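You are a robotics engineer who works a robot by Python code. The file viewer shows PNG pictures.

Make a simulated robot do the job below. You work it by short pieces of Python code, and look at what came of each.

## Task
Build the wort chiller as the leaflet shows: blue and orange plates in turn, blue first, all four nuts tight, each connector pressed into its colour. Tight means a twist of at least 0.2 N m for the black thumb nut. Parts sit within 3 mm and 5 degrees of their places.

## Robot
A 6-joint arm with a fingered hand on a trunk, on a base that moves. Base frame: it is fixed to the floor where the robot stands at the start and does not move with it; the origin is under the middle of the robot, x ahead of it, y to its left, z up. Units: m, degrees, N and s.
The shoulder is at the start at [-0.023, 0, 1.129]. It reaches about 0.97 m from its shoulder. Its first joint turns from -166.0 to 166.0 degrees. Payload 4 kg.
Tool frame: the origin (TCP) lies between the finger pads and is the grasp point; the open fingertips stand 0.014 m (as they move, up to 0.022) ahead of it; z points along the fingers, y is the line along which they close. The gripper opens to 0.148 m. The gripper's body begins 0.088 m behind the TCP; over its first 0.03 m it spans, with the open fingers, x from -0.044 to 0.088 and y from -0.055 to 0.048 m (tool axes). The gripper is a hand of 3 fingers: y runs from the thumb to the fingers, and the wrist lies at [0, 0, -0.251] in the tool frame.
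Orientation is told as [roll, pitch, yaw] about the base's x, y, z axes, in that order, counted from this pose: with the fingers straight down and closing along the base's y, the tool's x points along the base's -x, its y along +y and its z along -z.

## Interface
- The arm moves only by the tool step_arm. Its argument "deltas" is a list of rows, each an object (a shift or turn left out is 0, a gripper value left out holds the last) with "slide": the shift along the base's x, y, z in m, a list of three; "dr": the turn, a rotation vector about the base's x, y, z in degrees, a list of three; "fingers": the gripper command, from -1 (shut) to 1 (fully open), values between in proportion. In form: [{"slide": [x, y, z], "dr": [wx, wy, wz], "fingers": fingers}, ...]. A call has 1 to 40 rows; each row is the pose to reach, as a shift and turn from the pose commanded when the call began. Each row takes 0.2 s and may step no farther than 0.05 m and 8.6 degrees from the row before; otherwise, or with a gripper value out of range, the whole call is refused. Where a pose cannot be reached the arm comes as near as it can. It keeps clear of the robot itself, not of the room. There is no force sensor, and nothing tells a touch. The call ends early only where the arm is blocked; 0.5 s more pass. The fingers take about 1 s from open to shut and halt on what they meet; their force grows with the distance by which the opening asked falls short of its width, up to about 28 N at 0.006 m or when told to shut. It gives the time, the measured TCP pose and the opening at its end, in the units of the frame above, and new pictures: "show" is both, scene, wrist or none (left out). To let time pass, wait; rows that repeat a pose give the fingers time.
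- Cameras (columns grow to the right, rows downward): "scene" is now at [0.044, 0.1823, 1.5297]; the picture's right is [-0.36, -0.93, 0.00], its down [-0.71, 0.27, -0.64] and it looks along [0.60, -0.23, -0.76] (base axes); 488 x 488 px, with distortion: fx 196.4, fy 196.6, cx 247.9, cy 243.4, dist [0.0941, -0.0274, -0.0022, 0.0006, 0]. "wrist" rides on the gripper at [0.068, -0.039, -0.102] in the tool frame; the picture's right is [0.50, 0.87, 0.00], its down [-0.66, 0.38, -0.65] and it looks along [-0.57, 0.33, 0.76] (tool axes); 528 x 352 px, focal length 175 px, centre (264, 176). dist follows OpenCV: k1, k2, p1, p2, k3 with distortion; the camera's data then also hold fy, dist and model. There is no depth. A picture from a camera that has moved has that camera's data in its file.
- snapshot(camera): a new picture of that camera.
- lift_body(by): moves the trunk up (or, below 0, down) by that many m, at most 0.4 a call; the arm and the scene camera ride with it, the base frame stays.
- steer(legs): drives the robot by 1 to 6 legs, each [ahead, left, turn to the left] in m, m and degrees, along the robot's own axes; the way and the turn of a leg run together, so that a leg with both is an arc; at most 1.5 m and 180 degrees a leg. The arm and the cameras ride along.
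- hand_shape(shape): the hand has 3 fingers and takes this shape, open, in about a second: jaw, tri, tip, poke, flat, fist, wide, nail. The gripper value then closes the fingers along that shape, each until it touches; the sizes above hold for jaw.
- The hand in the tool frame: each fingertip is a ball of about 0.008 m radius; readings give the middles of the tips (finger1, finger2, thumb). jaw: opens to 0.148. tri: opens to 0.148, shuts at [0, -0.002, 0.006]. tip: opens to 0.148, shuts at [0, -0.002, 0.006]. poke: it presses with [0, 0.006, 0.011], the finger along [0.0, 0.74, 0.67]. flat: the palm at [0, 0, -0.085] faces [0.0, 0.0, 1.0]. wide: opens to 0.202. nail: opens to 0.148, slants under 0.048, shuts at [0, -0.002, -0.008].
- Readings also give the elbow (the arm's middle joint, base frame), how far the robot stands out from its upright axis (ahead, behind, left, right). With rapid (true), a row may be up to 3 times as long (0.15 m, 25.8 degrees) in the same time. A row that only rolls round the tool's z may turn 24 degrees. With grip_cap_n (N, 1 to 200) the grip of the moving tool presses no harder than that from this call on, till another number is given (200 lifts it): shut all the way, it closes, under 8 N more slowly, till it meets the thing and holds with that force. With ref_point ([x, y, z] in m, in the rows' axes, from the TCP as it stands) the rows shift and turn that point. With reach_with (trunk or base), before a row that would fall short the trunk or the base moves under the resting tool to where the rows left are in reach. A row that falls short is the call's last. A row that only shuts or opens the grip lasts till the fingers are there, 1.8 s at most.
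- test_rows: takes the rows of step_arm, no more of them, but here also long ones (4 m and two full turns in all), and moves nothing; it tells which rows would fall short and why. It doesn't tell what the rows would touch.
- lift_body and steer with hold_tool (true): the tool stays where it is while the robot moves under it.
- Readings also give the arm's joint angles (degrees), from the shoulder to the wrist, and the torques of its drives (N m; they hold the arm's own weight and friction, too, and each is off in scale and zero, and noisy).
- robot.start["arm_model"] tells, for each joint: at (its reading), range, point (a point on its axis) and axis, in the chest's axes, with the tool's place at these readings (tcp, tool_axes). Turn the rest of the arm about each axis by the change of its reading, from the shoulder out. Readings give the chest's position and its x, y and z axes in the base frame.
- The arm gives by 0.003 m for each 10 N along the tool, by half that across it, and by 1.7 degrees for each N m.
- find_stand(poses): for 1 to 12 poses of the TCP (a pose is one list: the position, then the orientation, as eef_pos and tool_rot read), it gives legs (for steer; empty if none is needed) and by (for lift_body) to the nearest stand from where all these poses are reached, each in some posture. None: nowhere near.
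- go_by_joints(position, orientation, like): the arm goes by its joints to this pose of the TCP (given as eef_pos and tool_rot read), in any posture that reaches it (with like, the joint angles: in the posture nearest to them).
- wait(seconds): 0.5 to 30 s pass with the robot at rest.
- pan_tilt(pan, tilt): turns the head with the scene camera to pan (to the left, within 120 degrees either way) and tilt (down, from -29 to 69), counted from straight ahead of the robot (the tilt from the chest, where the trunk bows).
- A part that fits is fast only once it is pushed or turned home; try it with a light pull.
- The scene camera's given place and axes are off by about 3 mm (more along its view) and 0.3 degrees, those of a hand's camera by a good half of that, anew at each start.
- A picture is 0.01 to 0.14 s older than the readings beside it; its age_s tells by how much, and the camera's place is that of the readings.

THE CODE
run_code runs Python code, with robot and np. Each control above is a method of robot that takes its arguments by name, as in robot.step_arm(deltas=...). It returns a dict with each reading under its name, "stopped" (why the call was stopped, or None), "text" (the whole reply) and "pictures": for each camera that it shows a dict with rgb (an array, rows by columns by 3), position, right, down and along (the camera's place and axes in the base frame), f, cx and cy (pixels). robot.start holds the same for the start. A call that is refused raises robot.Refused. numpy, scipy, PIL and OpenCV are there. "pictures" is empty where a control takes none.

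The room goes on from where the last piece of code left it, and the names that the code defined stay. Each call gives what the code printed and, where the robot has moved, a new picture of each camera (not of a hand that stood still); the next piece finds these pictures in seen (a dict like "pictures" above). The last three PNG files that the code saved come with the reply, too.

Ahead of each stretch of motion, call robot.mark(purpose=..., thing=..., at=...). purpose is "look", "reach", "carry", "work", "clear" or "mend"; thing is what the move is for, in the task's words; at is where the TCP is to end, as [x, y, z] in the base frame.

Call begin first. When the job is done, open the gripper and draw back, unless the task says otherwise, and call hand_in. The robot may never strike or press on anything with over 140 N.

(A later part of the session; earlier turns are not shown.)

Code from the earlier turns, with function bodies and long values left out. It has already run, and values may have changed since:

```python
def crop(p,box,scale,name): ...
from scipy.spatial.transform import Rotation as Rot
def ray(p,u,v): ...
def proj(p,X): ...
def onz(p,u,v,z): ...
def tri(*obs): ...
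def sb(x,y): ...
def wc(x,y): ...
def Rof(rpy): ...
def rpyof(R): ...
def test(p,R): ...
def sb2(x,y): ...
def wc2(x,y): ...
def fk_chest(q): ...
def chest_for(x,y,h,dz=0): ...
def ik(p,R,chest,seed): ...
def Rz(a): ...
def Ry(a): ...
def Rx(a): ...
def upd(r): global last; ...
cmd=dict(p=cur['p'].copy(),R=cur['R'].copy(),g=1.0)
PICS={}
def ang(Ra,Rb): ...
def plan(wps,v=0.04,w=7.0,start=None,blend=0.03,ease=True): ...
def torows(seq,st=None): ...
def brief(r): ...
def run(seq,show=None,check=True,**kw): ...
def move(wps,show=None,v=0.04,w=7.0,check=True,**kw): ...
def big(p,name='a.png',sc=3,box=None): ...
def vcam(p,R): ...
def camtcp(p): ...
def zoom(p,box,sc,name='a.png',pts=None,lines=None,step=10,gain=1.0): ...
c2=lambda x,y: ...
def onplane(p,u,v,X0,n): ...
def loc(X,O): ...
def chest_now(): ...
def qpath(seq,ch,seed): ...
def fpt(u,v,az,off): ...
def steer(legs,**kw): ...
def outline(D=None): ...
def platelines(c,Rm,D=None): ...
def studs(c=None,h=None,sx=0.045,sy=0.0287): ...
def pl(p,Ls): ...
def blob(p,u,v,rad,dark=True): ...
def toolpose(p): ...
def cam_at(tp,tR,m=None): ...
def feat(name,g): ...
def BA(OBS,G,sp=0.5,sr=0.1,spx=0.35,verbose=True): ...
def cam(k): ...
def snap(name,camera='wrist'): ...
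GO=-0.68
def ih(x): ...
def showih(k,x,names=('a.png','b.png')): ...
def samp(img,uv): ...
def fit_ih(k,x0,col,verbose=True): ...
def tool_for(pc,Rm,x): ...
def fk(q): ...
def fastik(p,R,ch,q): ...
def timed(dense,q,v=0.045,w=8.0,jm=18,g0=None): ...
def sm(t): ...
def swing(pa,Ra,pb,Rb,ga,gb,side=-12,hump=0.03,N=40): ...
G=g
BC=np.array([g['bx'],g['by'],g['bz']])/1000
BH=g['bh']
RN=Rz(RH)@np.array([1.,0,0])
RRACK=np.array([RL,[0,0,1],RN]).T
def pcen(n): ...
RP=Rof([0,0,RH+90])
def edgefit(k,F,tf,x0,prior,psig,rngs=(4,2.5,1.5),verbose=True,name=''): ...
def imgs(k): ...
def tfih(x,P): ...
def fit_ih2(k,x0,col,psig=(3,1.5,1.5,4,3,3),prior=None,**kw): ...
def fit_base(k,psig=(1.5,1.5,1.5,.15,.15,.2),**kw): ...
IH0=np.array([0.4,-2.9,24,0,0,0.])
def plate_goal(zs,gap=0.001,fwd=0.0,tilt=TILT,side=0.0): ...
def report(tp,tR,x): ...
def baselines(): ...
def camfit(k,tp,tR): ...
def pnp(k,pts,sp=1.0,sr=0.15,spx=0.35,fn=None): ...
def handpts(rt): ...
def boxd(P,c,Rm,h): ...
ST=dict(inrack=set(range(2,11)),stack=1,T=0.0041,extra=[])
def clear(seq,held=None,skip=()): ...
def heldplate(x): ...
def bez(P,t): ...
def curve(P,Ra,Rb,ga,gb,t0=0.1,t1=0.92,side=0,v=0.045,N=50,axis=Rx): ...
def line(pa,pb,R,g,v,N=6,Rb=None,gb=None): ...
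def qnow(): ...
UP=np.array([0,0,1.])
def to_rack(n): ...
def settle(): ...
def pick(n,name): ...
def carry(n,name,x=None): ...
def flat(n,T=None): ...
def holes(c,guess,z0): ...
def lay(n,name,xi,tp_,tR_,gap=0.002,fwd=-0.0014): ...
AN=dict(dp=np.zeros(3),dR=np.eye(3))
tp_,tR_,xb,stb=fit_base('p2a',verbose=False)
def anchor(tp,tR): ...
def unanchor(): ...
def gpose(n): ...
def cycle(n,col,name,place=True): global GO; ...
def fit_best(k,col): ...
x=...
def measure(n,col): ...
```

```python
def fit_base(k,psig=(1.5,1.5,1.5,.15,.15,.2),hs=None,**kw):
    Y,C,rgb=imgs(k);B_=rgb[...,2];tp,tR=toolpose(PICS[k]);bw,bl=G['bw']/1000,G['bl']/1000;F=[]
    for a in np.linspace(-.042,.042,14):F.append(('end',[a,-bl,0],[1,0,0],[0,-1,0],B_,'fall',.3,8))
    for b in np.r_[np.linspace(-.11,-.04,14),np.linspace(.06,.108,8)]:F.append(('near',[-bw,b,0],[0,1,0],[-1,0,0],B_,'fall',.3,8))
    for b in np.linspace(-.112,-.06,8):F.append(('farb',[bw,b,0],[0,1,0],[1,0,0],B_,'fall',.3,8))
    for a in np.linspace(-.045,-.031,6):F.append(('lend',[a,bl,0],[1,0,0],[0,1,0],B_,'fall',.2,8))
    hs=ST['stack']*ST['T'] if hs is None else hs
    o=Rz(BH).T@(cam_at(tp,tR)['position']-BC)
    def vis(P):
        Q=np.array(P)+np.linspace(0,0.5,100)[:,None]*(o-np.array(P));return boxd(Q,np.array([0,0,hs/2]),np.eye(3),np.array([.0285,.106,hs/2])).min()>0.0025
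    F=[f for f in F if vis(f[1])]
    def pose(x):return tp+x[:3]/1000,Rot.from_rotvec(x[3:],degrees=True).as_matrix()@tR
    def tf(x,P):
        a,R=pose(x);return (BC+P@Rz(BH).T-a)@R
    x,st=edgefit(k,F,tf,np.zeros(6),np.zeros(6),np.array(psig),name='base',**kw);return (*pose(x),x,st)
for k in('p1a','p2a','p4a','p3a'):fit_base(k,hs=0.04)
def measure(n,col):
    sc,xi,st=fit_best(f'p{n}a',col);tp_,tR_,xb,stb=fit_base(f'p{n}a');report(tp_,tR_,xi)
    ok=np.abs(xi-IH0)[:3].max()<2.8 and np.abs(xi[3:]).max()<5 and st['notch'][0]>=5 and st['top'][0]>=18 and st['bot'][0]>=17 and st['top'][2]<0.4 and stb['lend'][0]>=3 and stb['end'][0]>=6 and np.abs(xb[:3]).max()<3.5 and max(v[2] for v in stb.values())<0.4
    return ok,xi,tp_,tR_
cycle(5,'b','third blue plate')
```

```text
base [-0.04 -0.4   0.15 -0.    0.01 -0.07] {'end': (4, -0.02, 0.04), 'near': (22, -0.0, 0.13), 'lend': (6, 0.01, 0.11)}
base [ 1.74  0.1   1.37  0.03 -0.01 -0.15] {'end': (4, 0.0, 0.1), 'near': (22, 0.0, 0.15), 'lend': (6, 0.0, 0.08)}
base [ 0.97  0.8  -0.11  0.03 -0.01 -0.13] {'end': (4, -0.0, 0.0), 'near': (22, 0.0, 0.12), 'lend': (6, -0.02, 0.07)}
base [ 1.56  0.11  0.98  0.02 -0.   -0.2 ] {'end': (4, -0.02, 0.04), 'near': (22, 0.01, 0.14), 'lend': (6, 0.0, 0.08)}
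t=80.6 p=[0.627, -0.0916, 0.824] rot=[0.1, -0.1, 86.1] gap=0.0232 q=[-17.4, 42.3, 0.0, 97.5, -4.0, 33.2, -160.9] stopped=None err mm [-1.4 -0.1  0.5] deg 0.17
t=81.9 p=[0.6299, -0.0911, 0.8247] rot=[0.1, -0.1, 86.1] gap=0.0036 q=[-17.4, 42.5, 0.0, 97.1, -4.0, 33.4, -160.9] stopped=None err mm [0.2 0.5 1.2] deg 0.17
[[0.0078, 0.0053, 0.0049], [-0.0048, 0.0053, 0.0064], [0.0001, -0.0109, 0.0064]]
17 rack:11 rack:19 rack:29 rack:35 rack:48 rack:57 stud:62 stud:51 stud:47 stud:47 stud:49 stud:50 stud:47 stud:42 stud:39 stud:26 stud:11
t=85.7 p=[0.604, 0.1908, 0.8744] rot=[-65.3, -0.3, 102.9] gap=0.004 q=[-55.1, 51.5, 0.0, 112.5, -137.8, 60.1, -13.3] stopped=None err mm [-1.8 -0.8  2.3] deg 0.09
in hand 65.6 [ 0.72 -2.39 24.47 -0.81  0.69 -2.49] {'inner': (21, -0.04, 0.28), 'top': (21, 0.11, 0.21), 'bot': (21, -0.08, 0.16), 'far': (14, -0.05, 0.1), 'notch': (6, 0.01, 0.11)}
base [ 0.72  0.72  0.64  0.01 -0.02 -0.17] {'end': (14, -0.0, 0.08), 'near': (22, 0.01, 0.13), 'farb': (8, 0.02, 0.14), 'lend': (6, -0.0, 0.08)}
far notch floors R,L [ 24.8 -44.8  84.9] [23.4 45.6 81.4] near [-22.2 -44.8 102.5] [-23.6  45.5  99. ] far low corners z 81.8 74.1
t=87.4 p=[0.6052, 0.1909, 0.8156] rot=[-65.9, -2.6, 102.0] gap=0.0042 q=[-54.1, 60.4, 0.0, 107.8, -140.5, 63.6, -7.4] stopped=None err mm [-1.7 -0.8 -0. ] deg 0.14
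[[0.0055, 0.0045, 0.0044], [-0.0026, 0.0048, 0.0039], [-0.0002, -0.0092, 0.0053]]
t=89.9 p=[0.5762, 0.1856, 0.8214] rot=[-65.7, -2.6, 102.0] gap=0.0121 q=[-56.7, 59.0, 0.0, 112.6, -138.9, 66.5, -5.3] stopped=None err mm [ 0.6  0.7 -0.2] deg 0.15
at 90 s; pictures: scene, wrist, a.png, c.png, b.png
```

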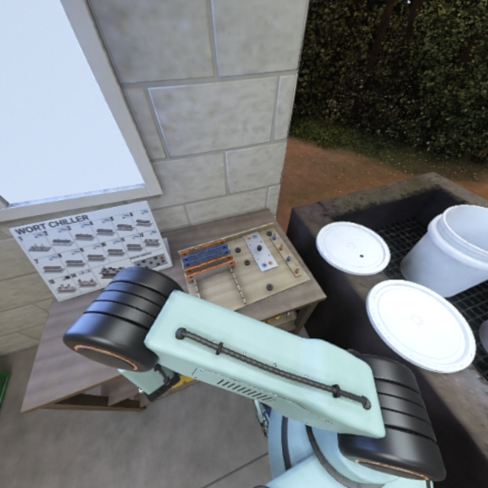

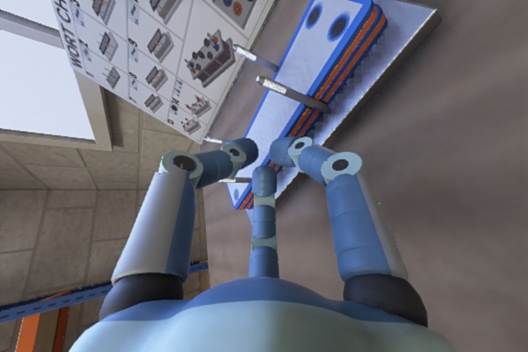

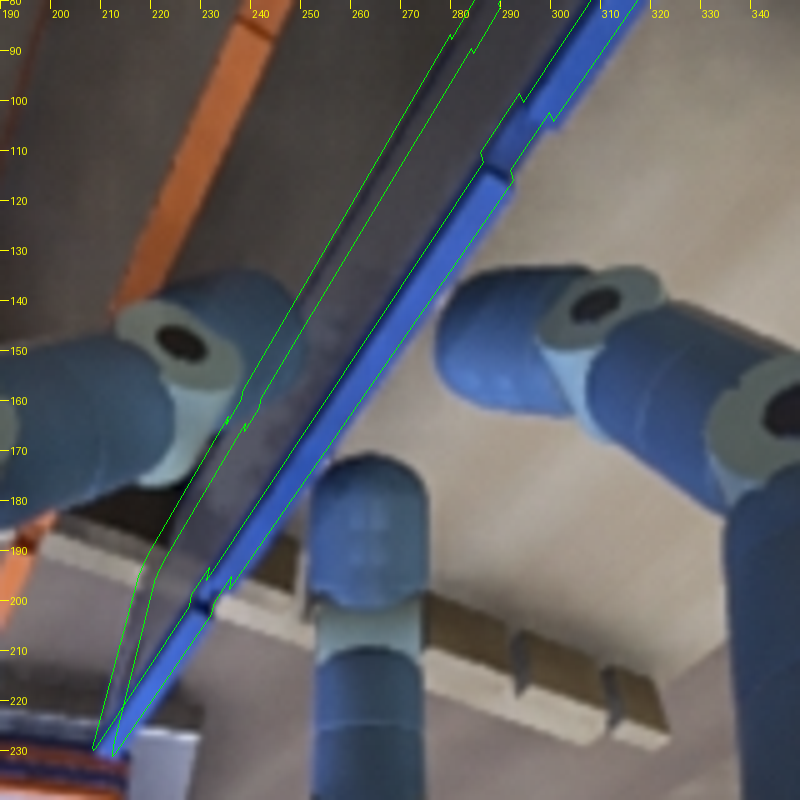

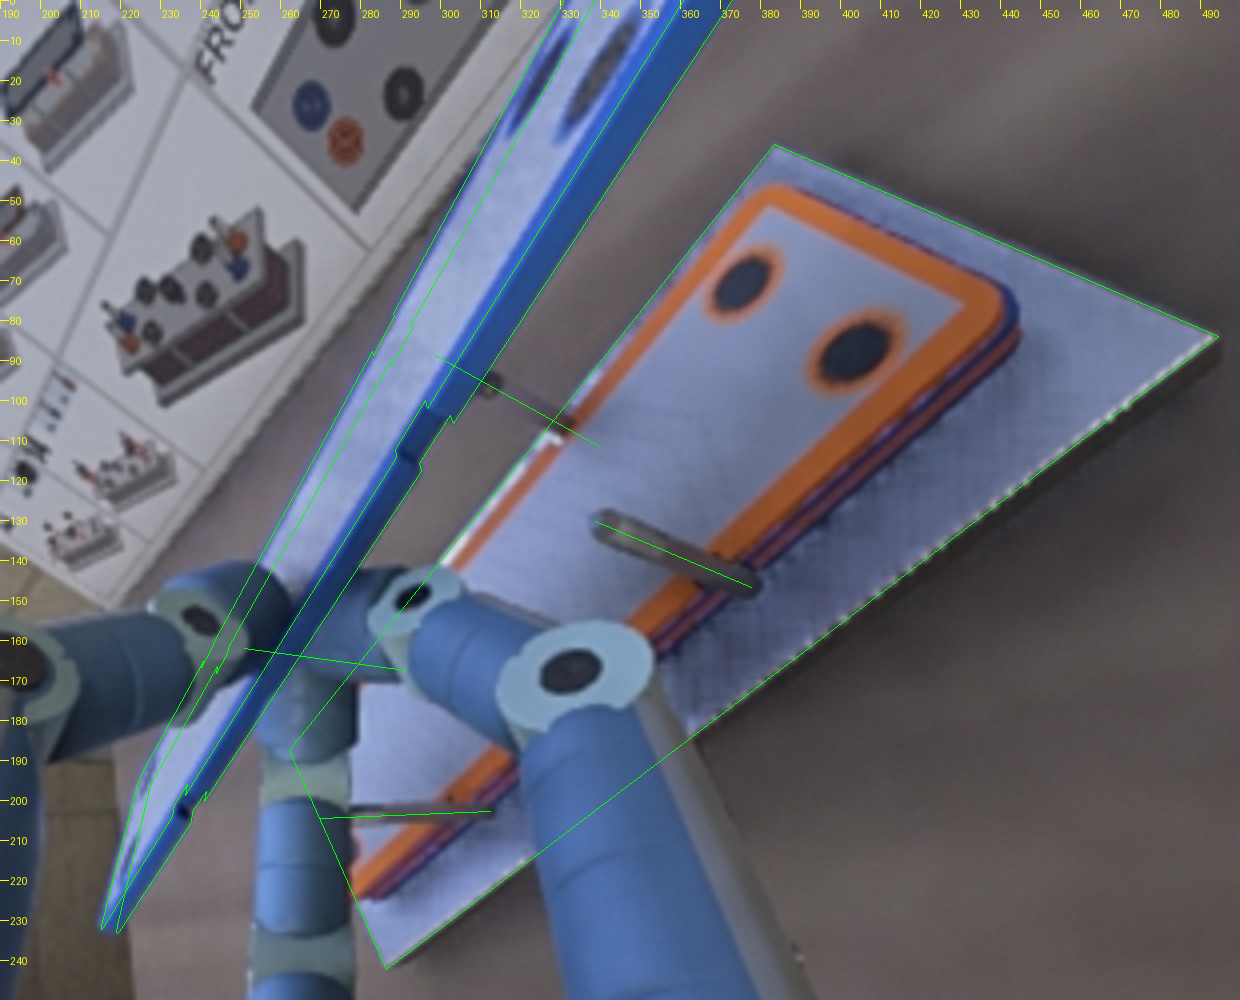

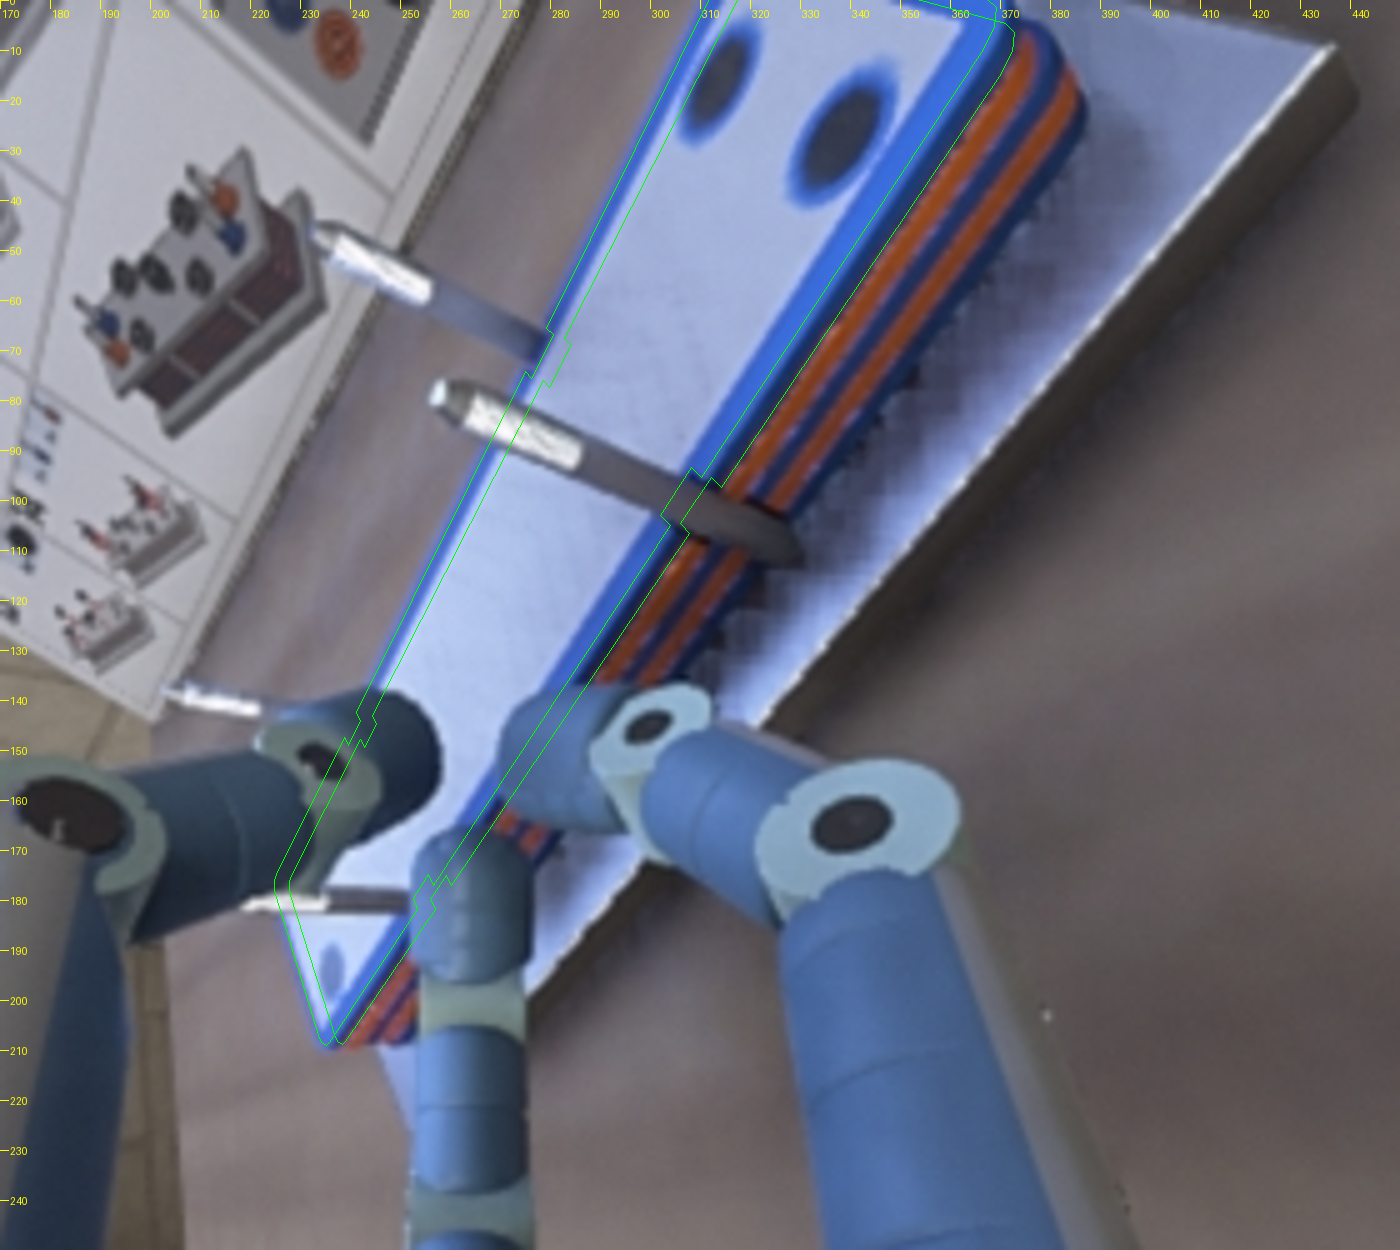

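```python
def measure(n,col):
    sc,xi,st=fit_best(f'p{n}a',col);tp_,tR_,xb,stb=fit_base(f'p{n}a');report(tp_,tR_,xi)
    ok=np.abs(xi-IH0)[:3].max()<2.8 and np.abs(xi[3:]).max()<5 and st['notch'][0]>=5 and st['top'][0]>=18 and st['bot'][0]>=17 and st['top'][2]<0.4 and stb['lend'][0]>=3 and stb['end'][0]>=4 and np.abs(xb[:3]).max()<3.5 and max(v[2] for v in stb.values())<0.4
    return ok,xi,tp_,tR_
cycle(6,'o','third orange plate')
```

```text
t=93.7 p=[0.6604, -0.0932, 0.8254] rot=[0.2, 0.0, 86.1] gap=0.0236 q=[-16.6, 45.5, 0.0, 89.7, -3.4, 37.8, -162.3] stopped=None err mm [0.  0.4 1.9] deg 0.22
t=95.2 p=[0.6621, -0.0941, 0.8246] rot=[0.2, 0.0, 86.1] gap=0.0048 q=[-16.5, 45.6, 0.0, 89.6, -3.4, 37.8, -162.3] stopped=None err mm [ 0.4 -0.4  1.1] deg 0.22
[[0.0054, 0.004, 0.0038], [-0.0047, 0.0041, 0.0052], [0.0005, -0.011, 0.0058]]
17 rack:11 rack:19 rack:29 rack:38 rack:52 rack:62 stud:64 stud:50 stud:42 stud:41 stud:44 stud:47 stud:47 stud:41 stud:38 stud:26 stud:11
t=99.1 p=[0.6058, 0.1924, 0.8736] rot=[-65.4, -0.3, 103.0] gap=0.0049 q=[-55.0, 51.6, 0.0, 112.3, -137.9, 59.9, -13.3] stopped=None err mm [-0.   0.8  1.5] deg 0.16
in hand 51.9 [ 1.32 -2.83 25.1   0.09  0.55 -1.59] {'inner': (21, 0.01, 0.9), 'top': (21, 0.1, 0.21), 'bot': (21, -0.1, 0.16), 'far': (14, -0.08, 0.24), 'notch': (6, 0.01, 0.11)}
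base [ 1.24  0.62  0.98  0.05 -0.   -0.2 ] {'end': (14, -0.0, 0.08), 'near': (22, 0.0, 0.16), 'lend': (6, 0.0, 0.08)}
far notch floors R,L [ 26.8 -44.2  84.9] [25.9 46.2 83. ] near [-20.5 -44.3 101.8] [-21.4  46.   99.8] far low corners z 81.0 76.6
t=100.8 p=[0.6057, 0.1907, 0.8194] rot=[-65.3, -1.6, 102.5] gap=0.0053 q=[-54.2, 59.4, 0.0, 108.4, -140.3, 62.6, -8.9] stopped=None err mm [-0.4 -1.5 -1. ] deg 0.53
[[0.0054, 0.004, 0.0038], [-0.0047, 0.0041, 0.0052], [-0.0003, -0.0098, 0.0055]]
t=103.3 p=[0.5739, 0.1836, 0.8255] rot=[-65.2, -1.6, 102.5] gap=0.0117 q=[-56.7, 57.9, 0.0, 113.8, -138.8, 65.8, -6.5] stopped=None err mm [-1.  -1.8 -0.9] deg 0.46
at 103 s; pictures: scene, wrist, a.png, c.png, b.png
```

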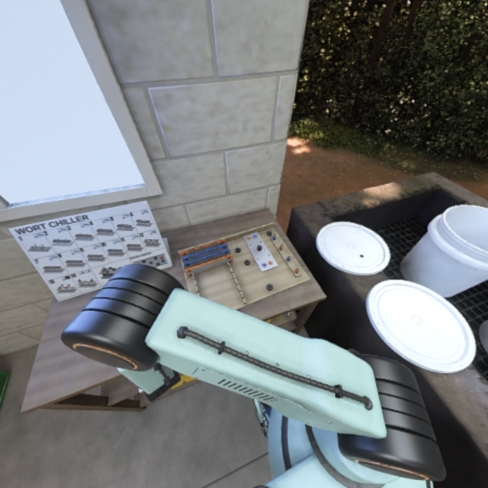

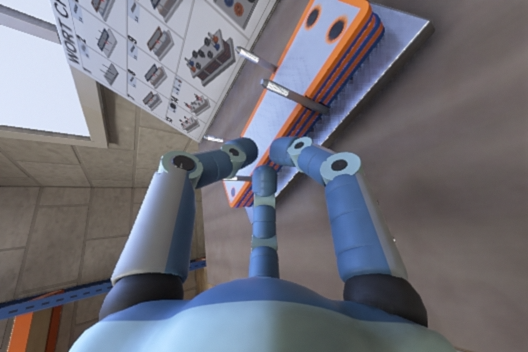

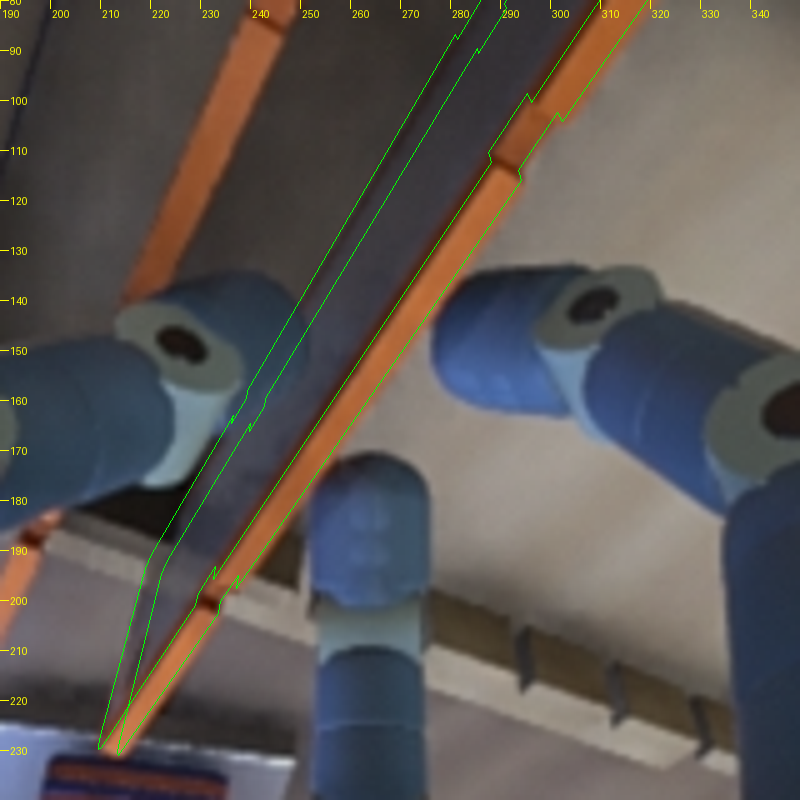

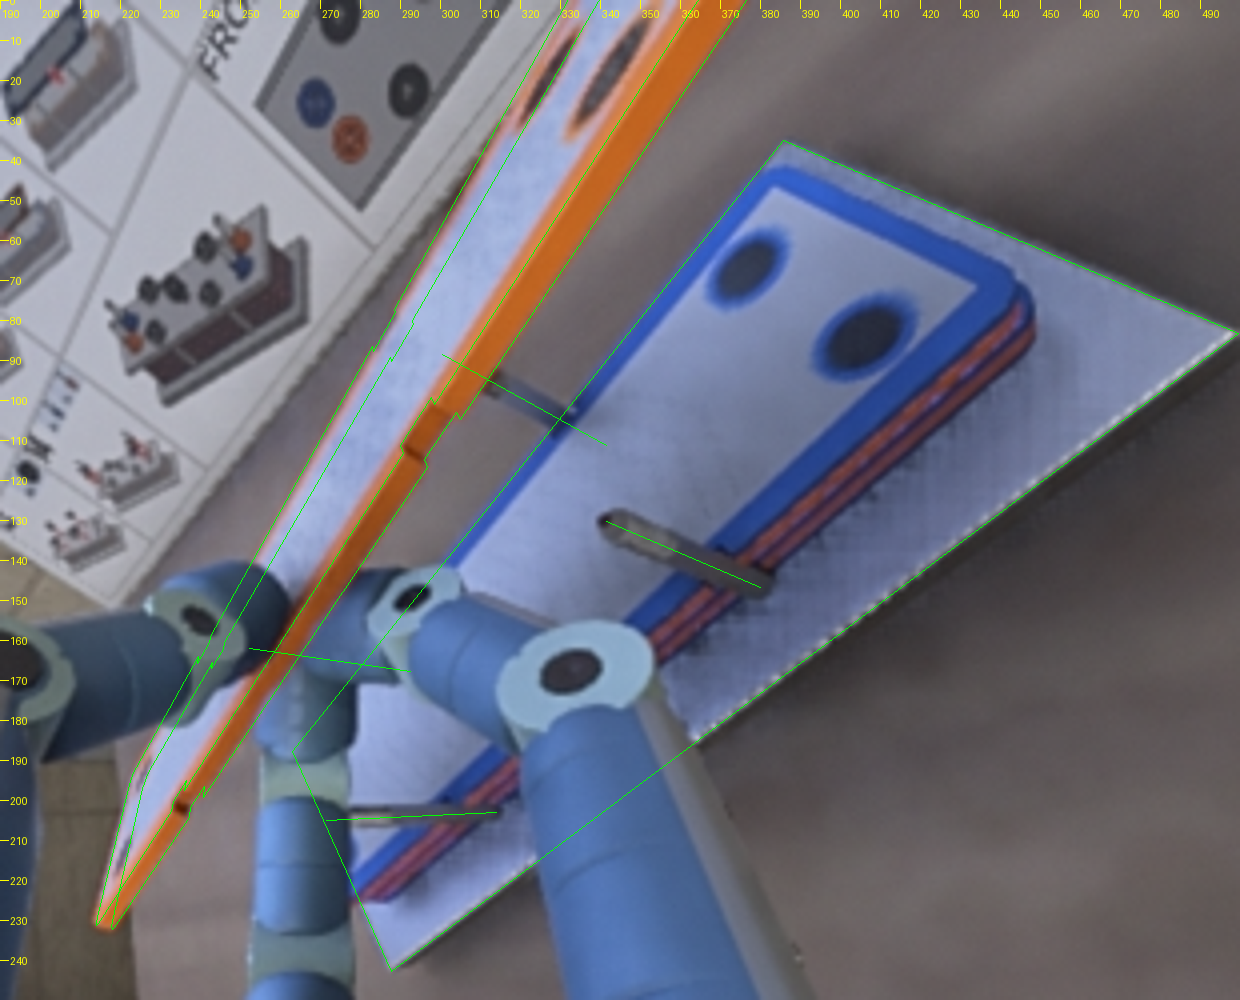

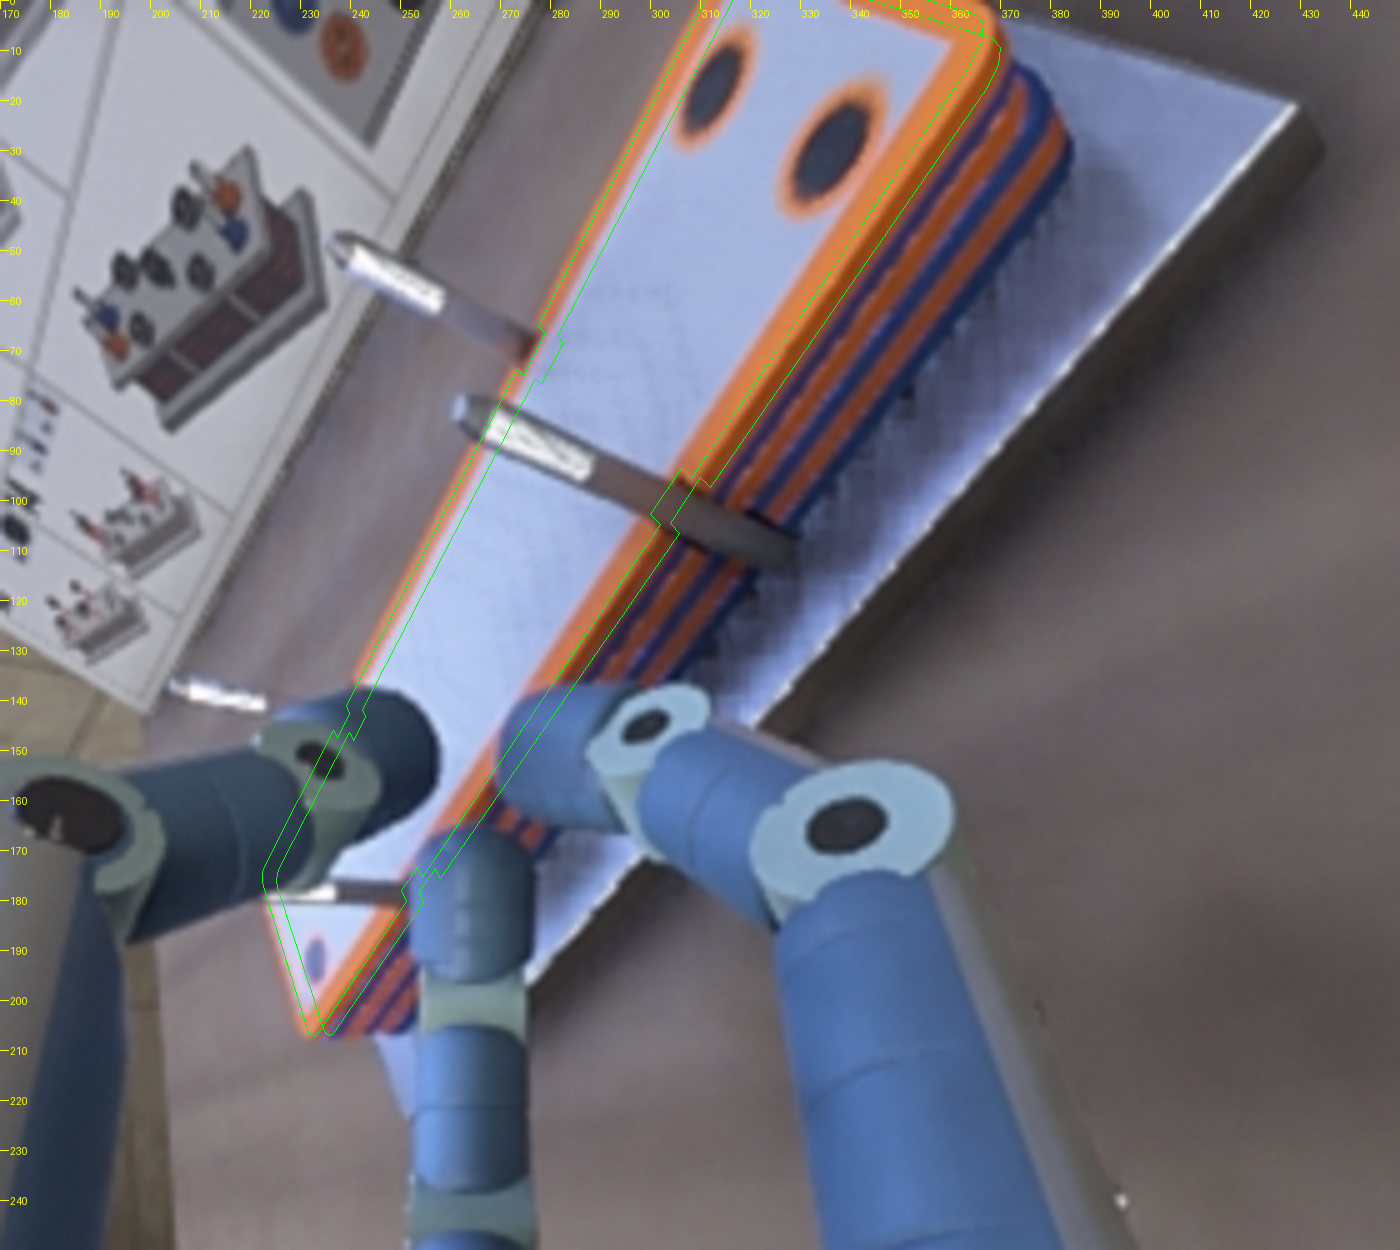

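```python
def carry(n,name,x=None):
    x=np.array([0.6,-2.85,24.5,-0.2,0.6,-1.2]) if x is None else x
    zs=BC[2]+ST['stack']*ST['T']
    pp,Rq=tool_for(*plate_goal(BC[2],gap=0.077,fwd=-0.003),x);pp=pp-np.array([0.0012,0.0006,0.001])
    A=cmd['p'];D=[(A,RP,-1,0.014)]+line(A,A+UP*0.03,RP,-1,0.014)
    D+=curve([A+UP*0.03,A+UP*0.15,pp+UP*0.07,pp],RP,Rq,-1,-1,t0=0.12,t1=0.92,side=-8,v=0.038)[1:]
    seq,Q=timed(D,qnow(),w=7,jm=15)
    cl=clear(seq,heldplate(x));print(len(seq),cl)
    assert min(int(a.split(':')[1]) for a in cl.split())>=5 and all(int(a.split(':')[1])>25 for a in cl.split() if 'leaf' in a)
    robot.mark(purpose='carry',thing=name,at=(pp-UP*(0.076-(zs-BC[2]))).tolist())
    r=run(seq);settle();return r
seq,Q=to_rack(8);print(clear(seq),Q[-1].round(0))
cycle(8,'b','fourth blue plate')
```

```text
stud:26 stud:23 stud:35 stud:49 stud:65 stud:80 rack:90 rack:85 rack:81 rack:75 rack:67 rack:57 rack:40 rack:14 rack:6 rack:3 rack:-0 [ -15.   53.   73.   -3.   47. -165.]
t=107.1 p=[0.7235, -0.0994, 0.826] rot=[0.0, -0.1, 86.1] gap=0.0217 q=[-14.9, 52.7, 0.0, 72.9, -2.5, 47.2, -165.0] stopped=None err mm [-0.8 -1.6  1.7] deg 0.14
t=108.4 p=[0.7248, -0.0982, 0.8265] rot=[0.0, -0.1, 86.2] gap=0.0045 q=[-15.0, 52.9, 0.0, 72.6, -2.6, 47.4, -165.0] stopped=None err mm [-0.8 -0.3  2.2] deg 0.1
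[[0.0088, 0.0054, 0.0059], [-0.0058, 0.0037, 0.0059], [0.0006, -0.0144, 0.0062]]
17 rack:9 rack:17 rack:24 rack:27 rack:39 rack:49 rack:58 stud:53 stud:44 stud:41 stud:42 stud:44 stud:46 stud:40 stud:37 stud:26 stud:11
t=112.2 p=[0.6034, 0.1898, 0.8713] rot=[-65.3, -1.1, 102.5] gap=0.0029 q=[-55.1, 51.8, 0.0, 112.7, -137.9, 60.4, -11.9] stopped=None err mm [-0.6 -0.8 -0.1] deg 0.3
in hand 68.1 [ 0.31 -2.53 26.14 -0.94  1.07 -0.21] {'inner': (21, -0.07, 0.22), 'top': (21, 0.09, 0.17), 'bot': (21, -0.13, 0.17), 'far': (14, 0.0, 0.07), 'notch': (6, 0.02, 0.13)}
base [ 0.77  0.33 -0.01  0.02 -0.01 -0.14] {'end': (4, -0.02, 0.08), 'near': (22, -0.0, 0.14), 'lend': (6, -0.0, 0.0)}
far notch floors R,L [ 23.2 -45.6  79.5] [24.6 44.8 80.4] near [-23.7 -45.   97.3] [-22.3  45.3  98.2] far low corners z 73.7 75.8
t=113.7 p=[0.6037, 0.1892, 0.8263] rot=[-65.9, -0.6, 103.4] gap=0.0029 q=[-54.1, 58.6, 0.0, 109.4, -140.9, 63.3, -9.7] stopped=None err mm [-1.8 -1.5  1.2] deg 0.21
[[0.0052, 0.0051, 0.0051], [-0.0036, 0.0052, 0.0052], [-0.0006, -0.0098, 0.0055]]
t=116.4 p=[0.5742, 0.1826, 0.8332] rot=[-65.9, -0.6, 103.4] gap=0.0112 q=[-56.7, 57.2, 0.0, 114.4, -139.4, 66.4, -7.5] stopped=None err mm [ 0.  -1.3  2.1] deg 0.21
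at 116 s; pictures: scene, wrist, a.png, c.png, b.png
```

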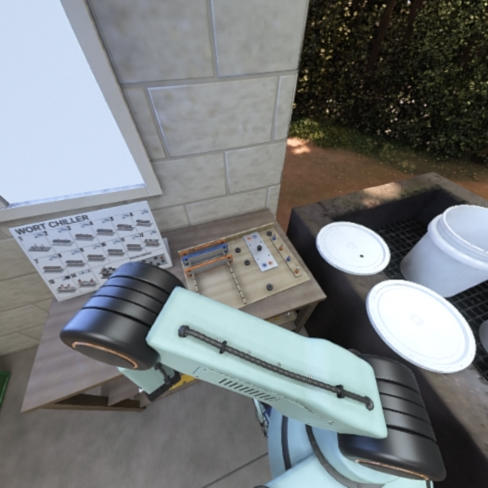

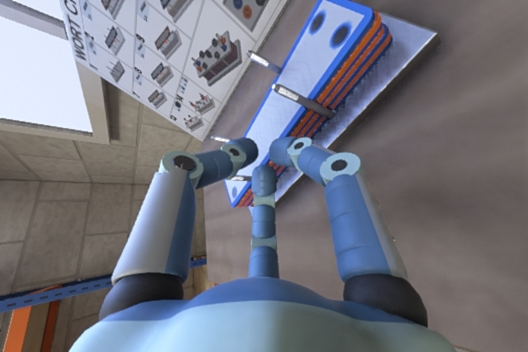

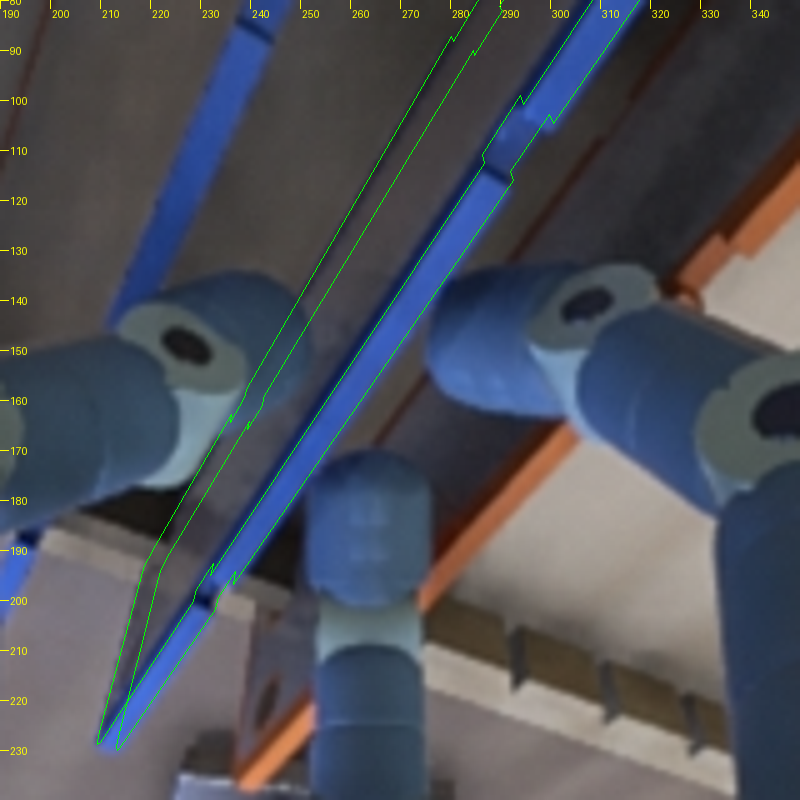

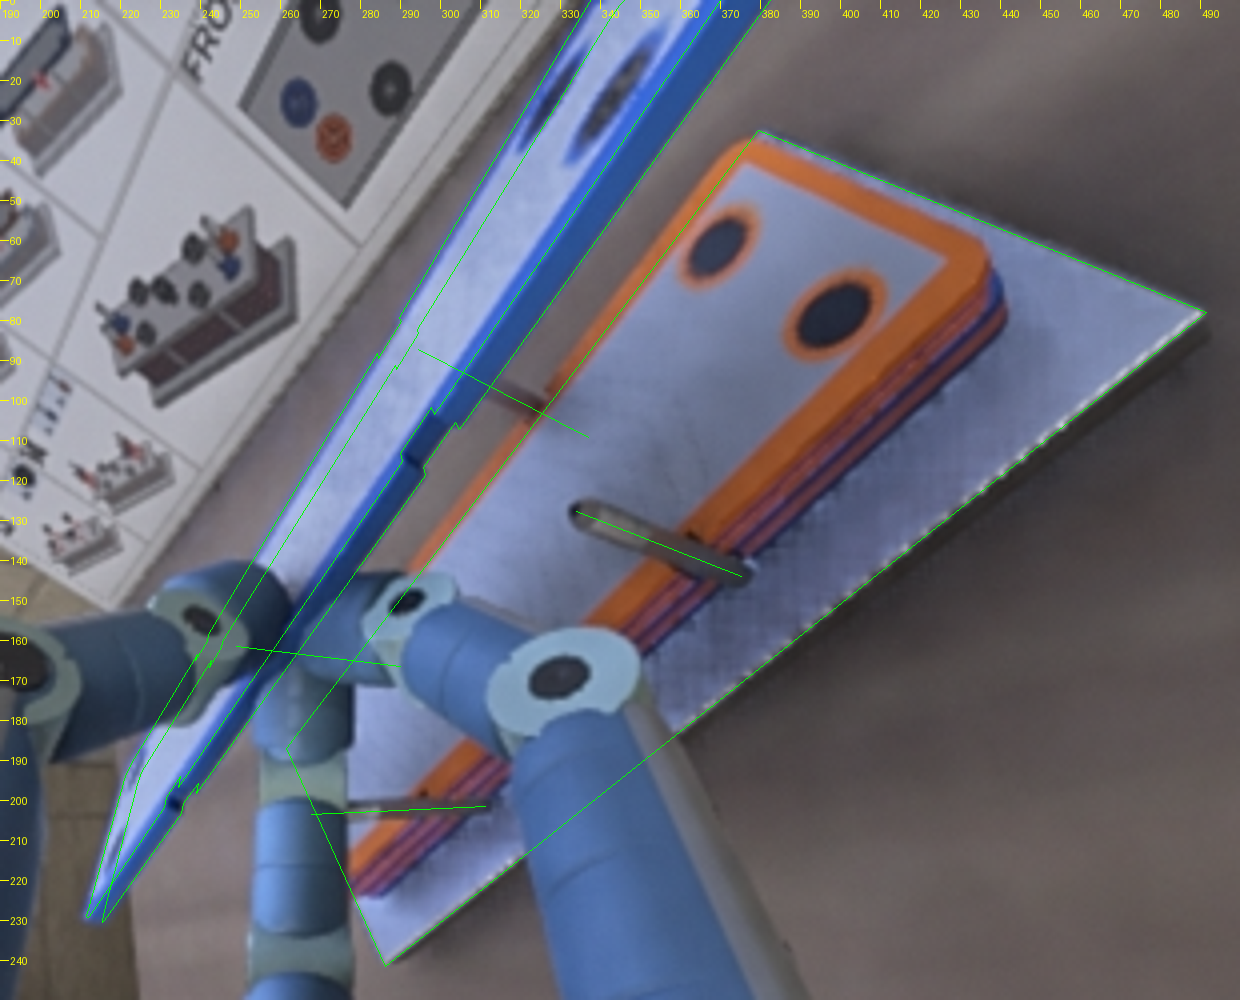

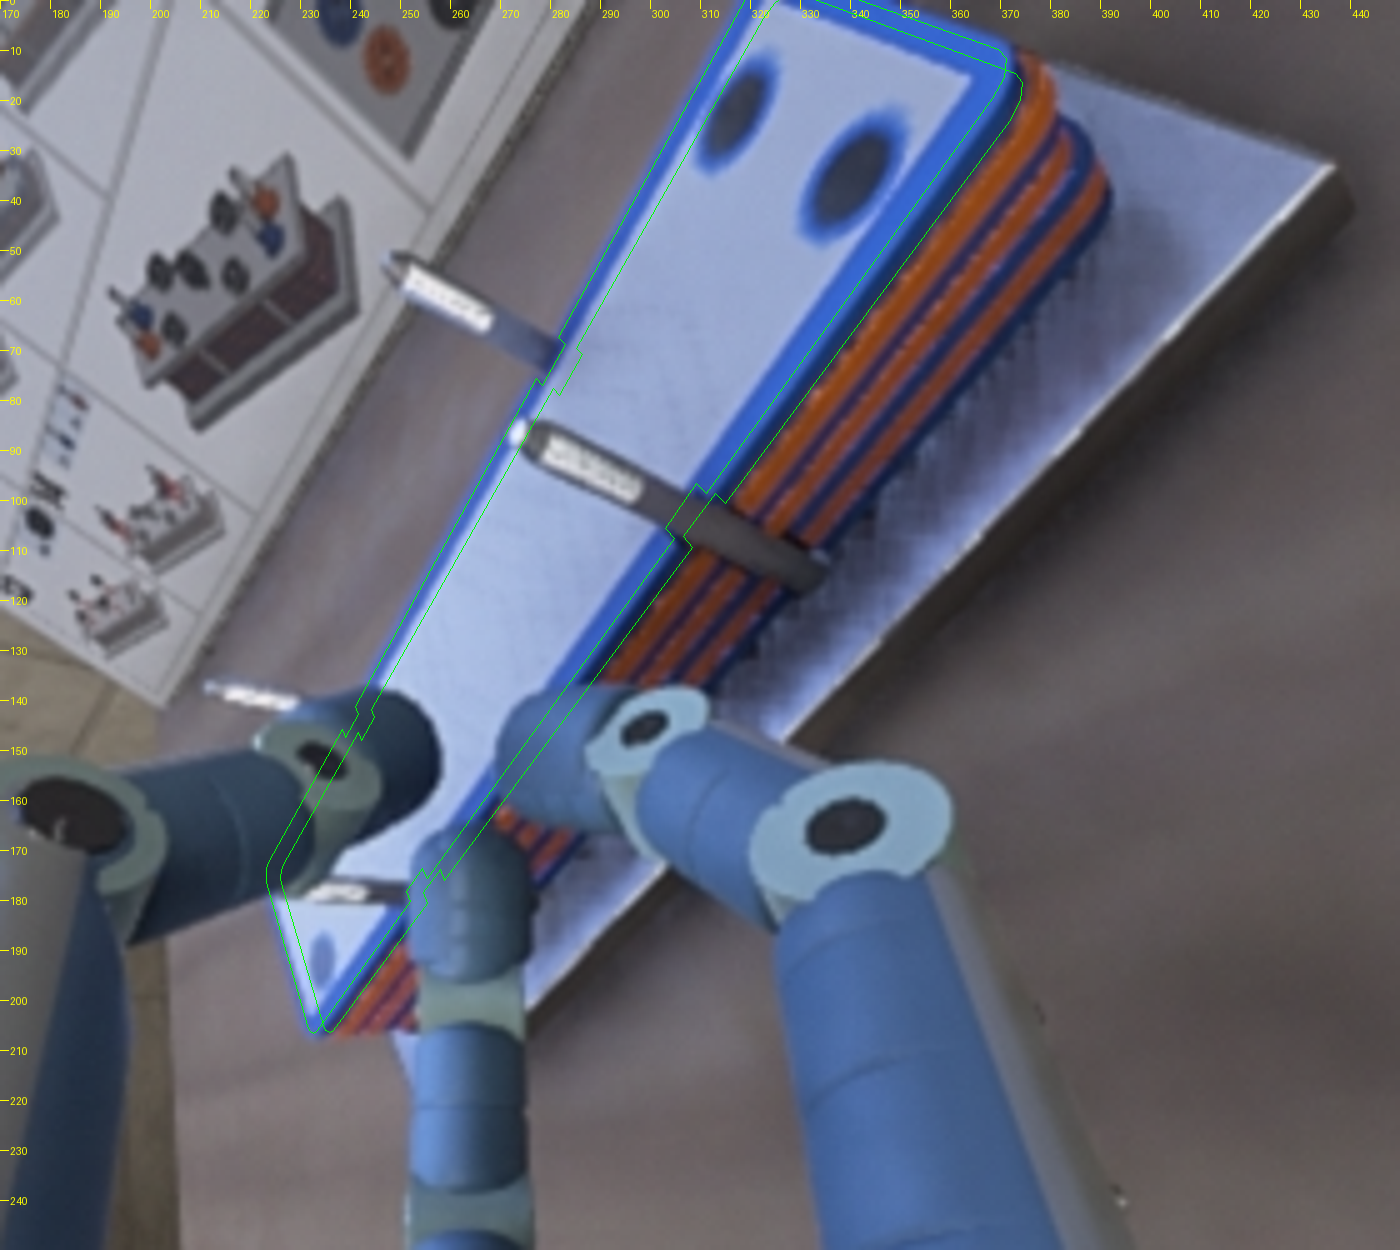

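```python
def gpose(n): return pcen(n)*[1,1,0]-RN*0.0046+[0,0.0005,0.8225]
cycle(7,'o','fourth orange plate')
```

```text
t=120.3 p=[0.6932, -0.0958, 0.8244] rot=[-0.1, 0.1, 86.5] gap=0.0236 q=[-15.7, 49.0, 0.0, 81.8, -3.1, 42.0, -163.7] stopped=None err mm [ 0.7 -0.6  1.9] deg 0.34
t=121.5 p=[0.6949, -0.0948, 0.824] rot=[-0.1, 0.1, 86.5] gap=0.0057 q=[-15.8, 49.1, 0.0, 81.5, -3.1, 42.2, -163.7] stopped=None err mm [1.1 0.5 1.5] deg 0.34
[[0.0059, 0.0047, 0.0062], [-0.0089, 0.0053, 0.0056], [-0.0005, -0.014, 0.0066]]
17 table:14 table:28 table:49 rack:67 stack:74 stack:67 stud:63 stud:48 stud:39 stud:38 stud:41 stud:44 stud:45 stud:40 stud:37 stud:26 stud:11
t=125.4 p=[0.6027, 0.1887, 0.8722] rot=[-65.1, -1.5, 102.4] gap=0.0041 q=[-55.0, 51.5, 0.0, 113.1, -138.0, 60.2, -11.6] stopped=None err mm [-1.3 -1.9  0.8] deg 0.19
in hand 51.2 [ 0.63 -3.19 24.89 -0.15  0.76  0.11] {'inner': (21, 0.09, 0.82), 'top': (21, 0.1, 0.22), 'bot': (21, -0.1, 0.18), 'far': (14, 0.06, 0.26), 'notch': (6, 0.03, 0.11)}
base [ 0.77 -0.09  0.55  0.02  0.   -0.17] {'end': (4, 0.0, 0.07), 'near': (22, 0.01, 0.14), 'lend': (6, 0.02, 0.07)}
far notch floors R,L [ 21.6 -47.1  81.1] [23.  43.3 83.1] near [-25.5 -46.7  98.4] [-24.1  43.7 100.4] far low corners z 74.8 79.1
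t=126.9 p=[0.6055, 0.1917, 0.8286] rot=[-65.4, 0.0, 103.3] gap=0.0042 q=[-54.3, 58.0, 0.0, 109.1, -139.9, 62.3, -11.1] stopped=None err mm [-0.8  0.3 -0.2] deg 0.41
[[0.0046, 0.0045, 0.0048], [-0.0057, 0.0041, 0.0044], [-0.0009, -0.0106, 0.0049]]
t=129.6 p=[0.5734, 0.1855, 0.835] rot=[-65.4, -0.1, 103.3] gap=0.0111 q=[-57.0, 56.7, 0.0, 113.9, -138.3, 65.4, -8.9] stopped=None err mm [-1.6  1.   0.2] deg 0.37
at 130 s; pictures: scene, wrist, a.png, c.png, b.png
```

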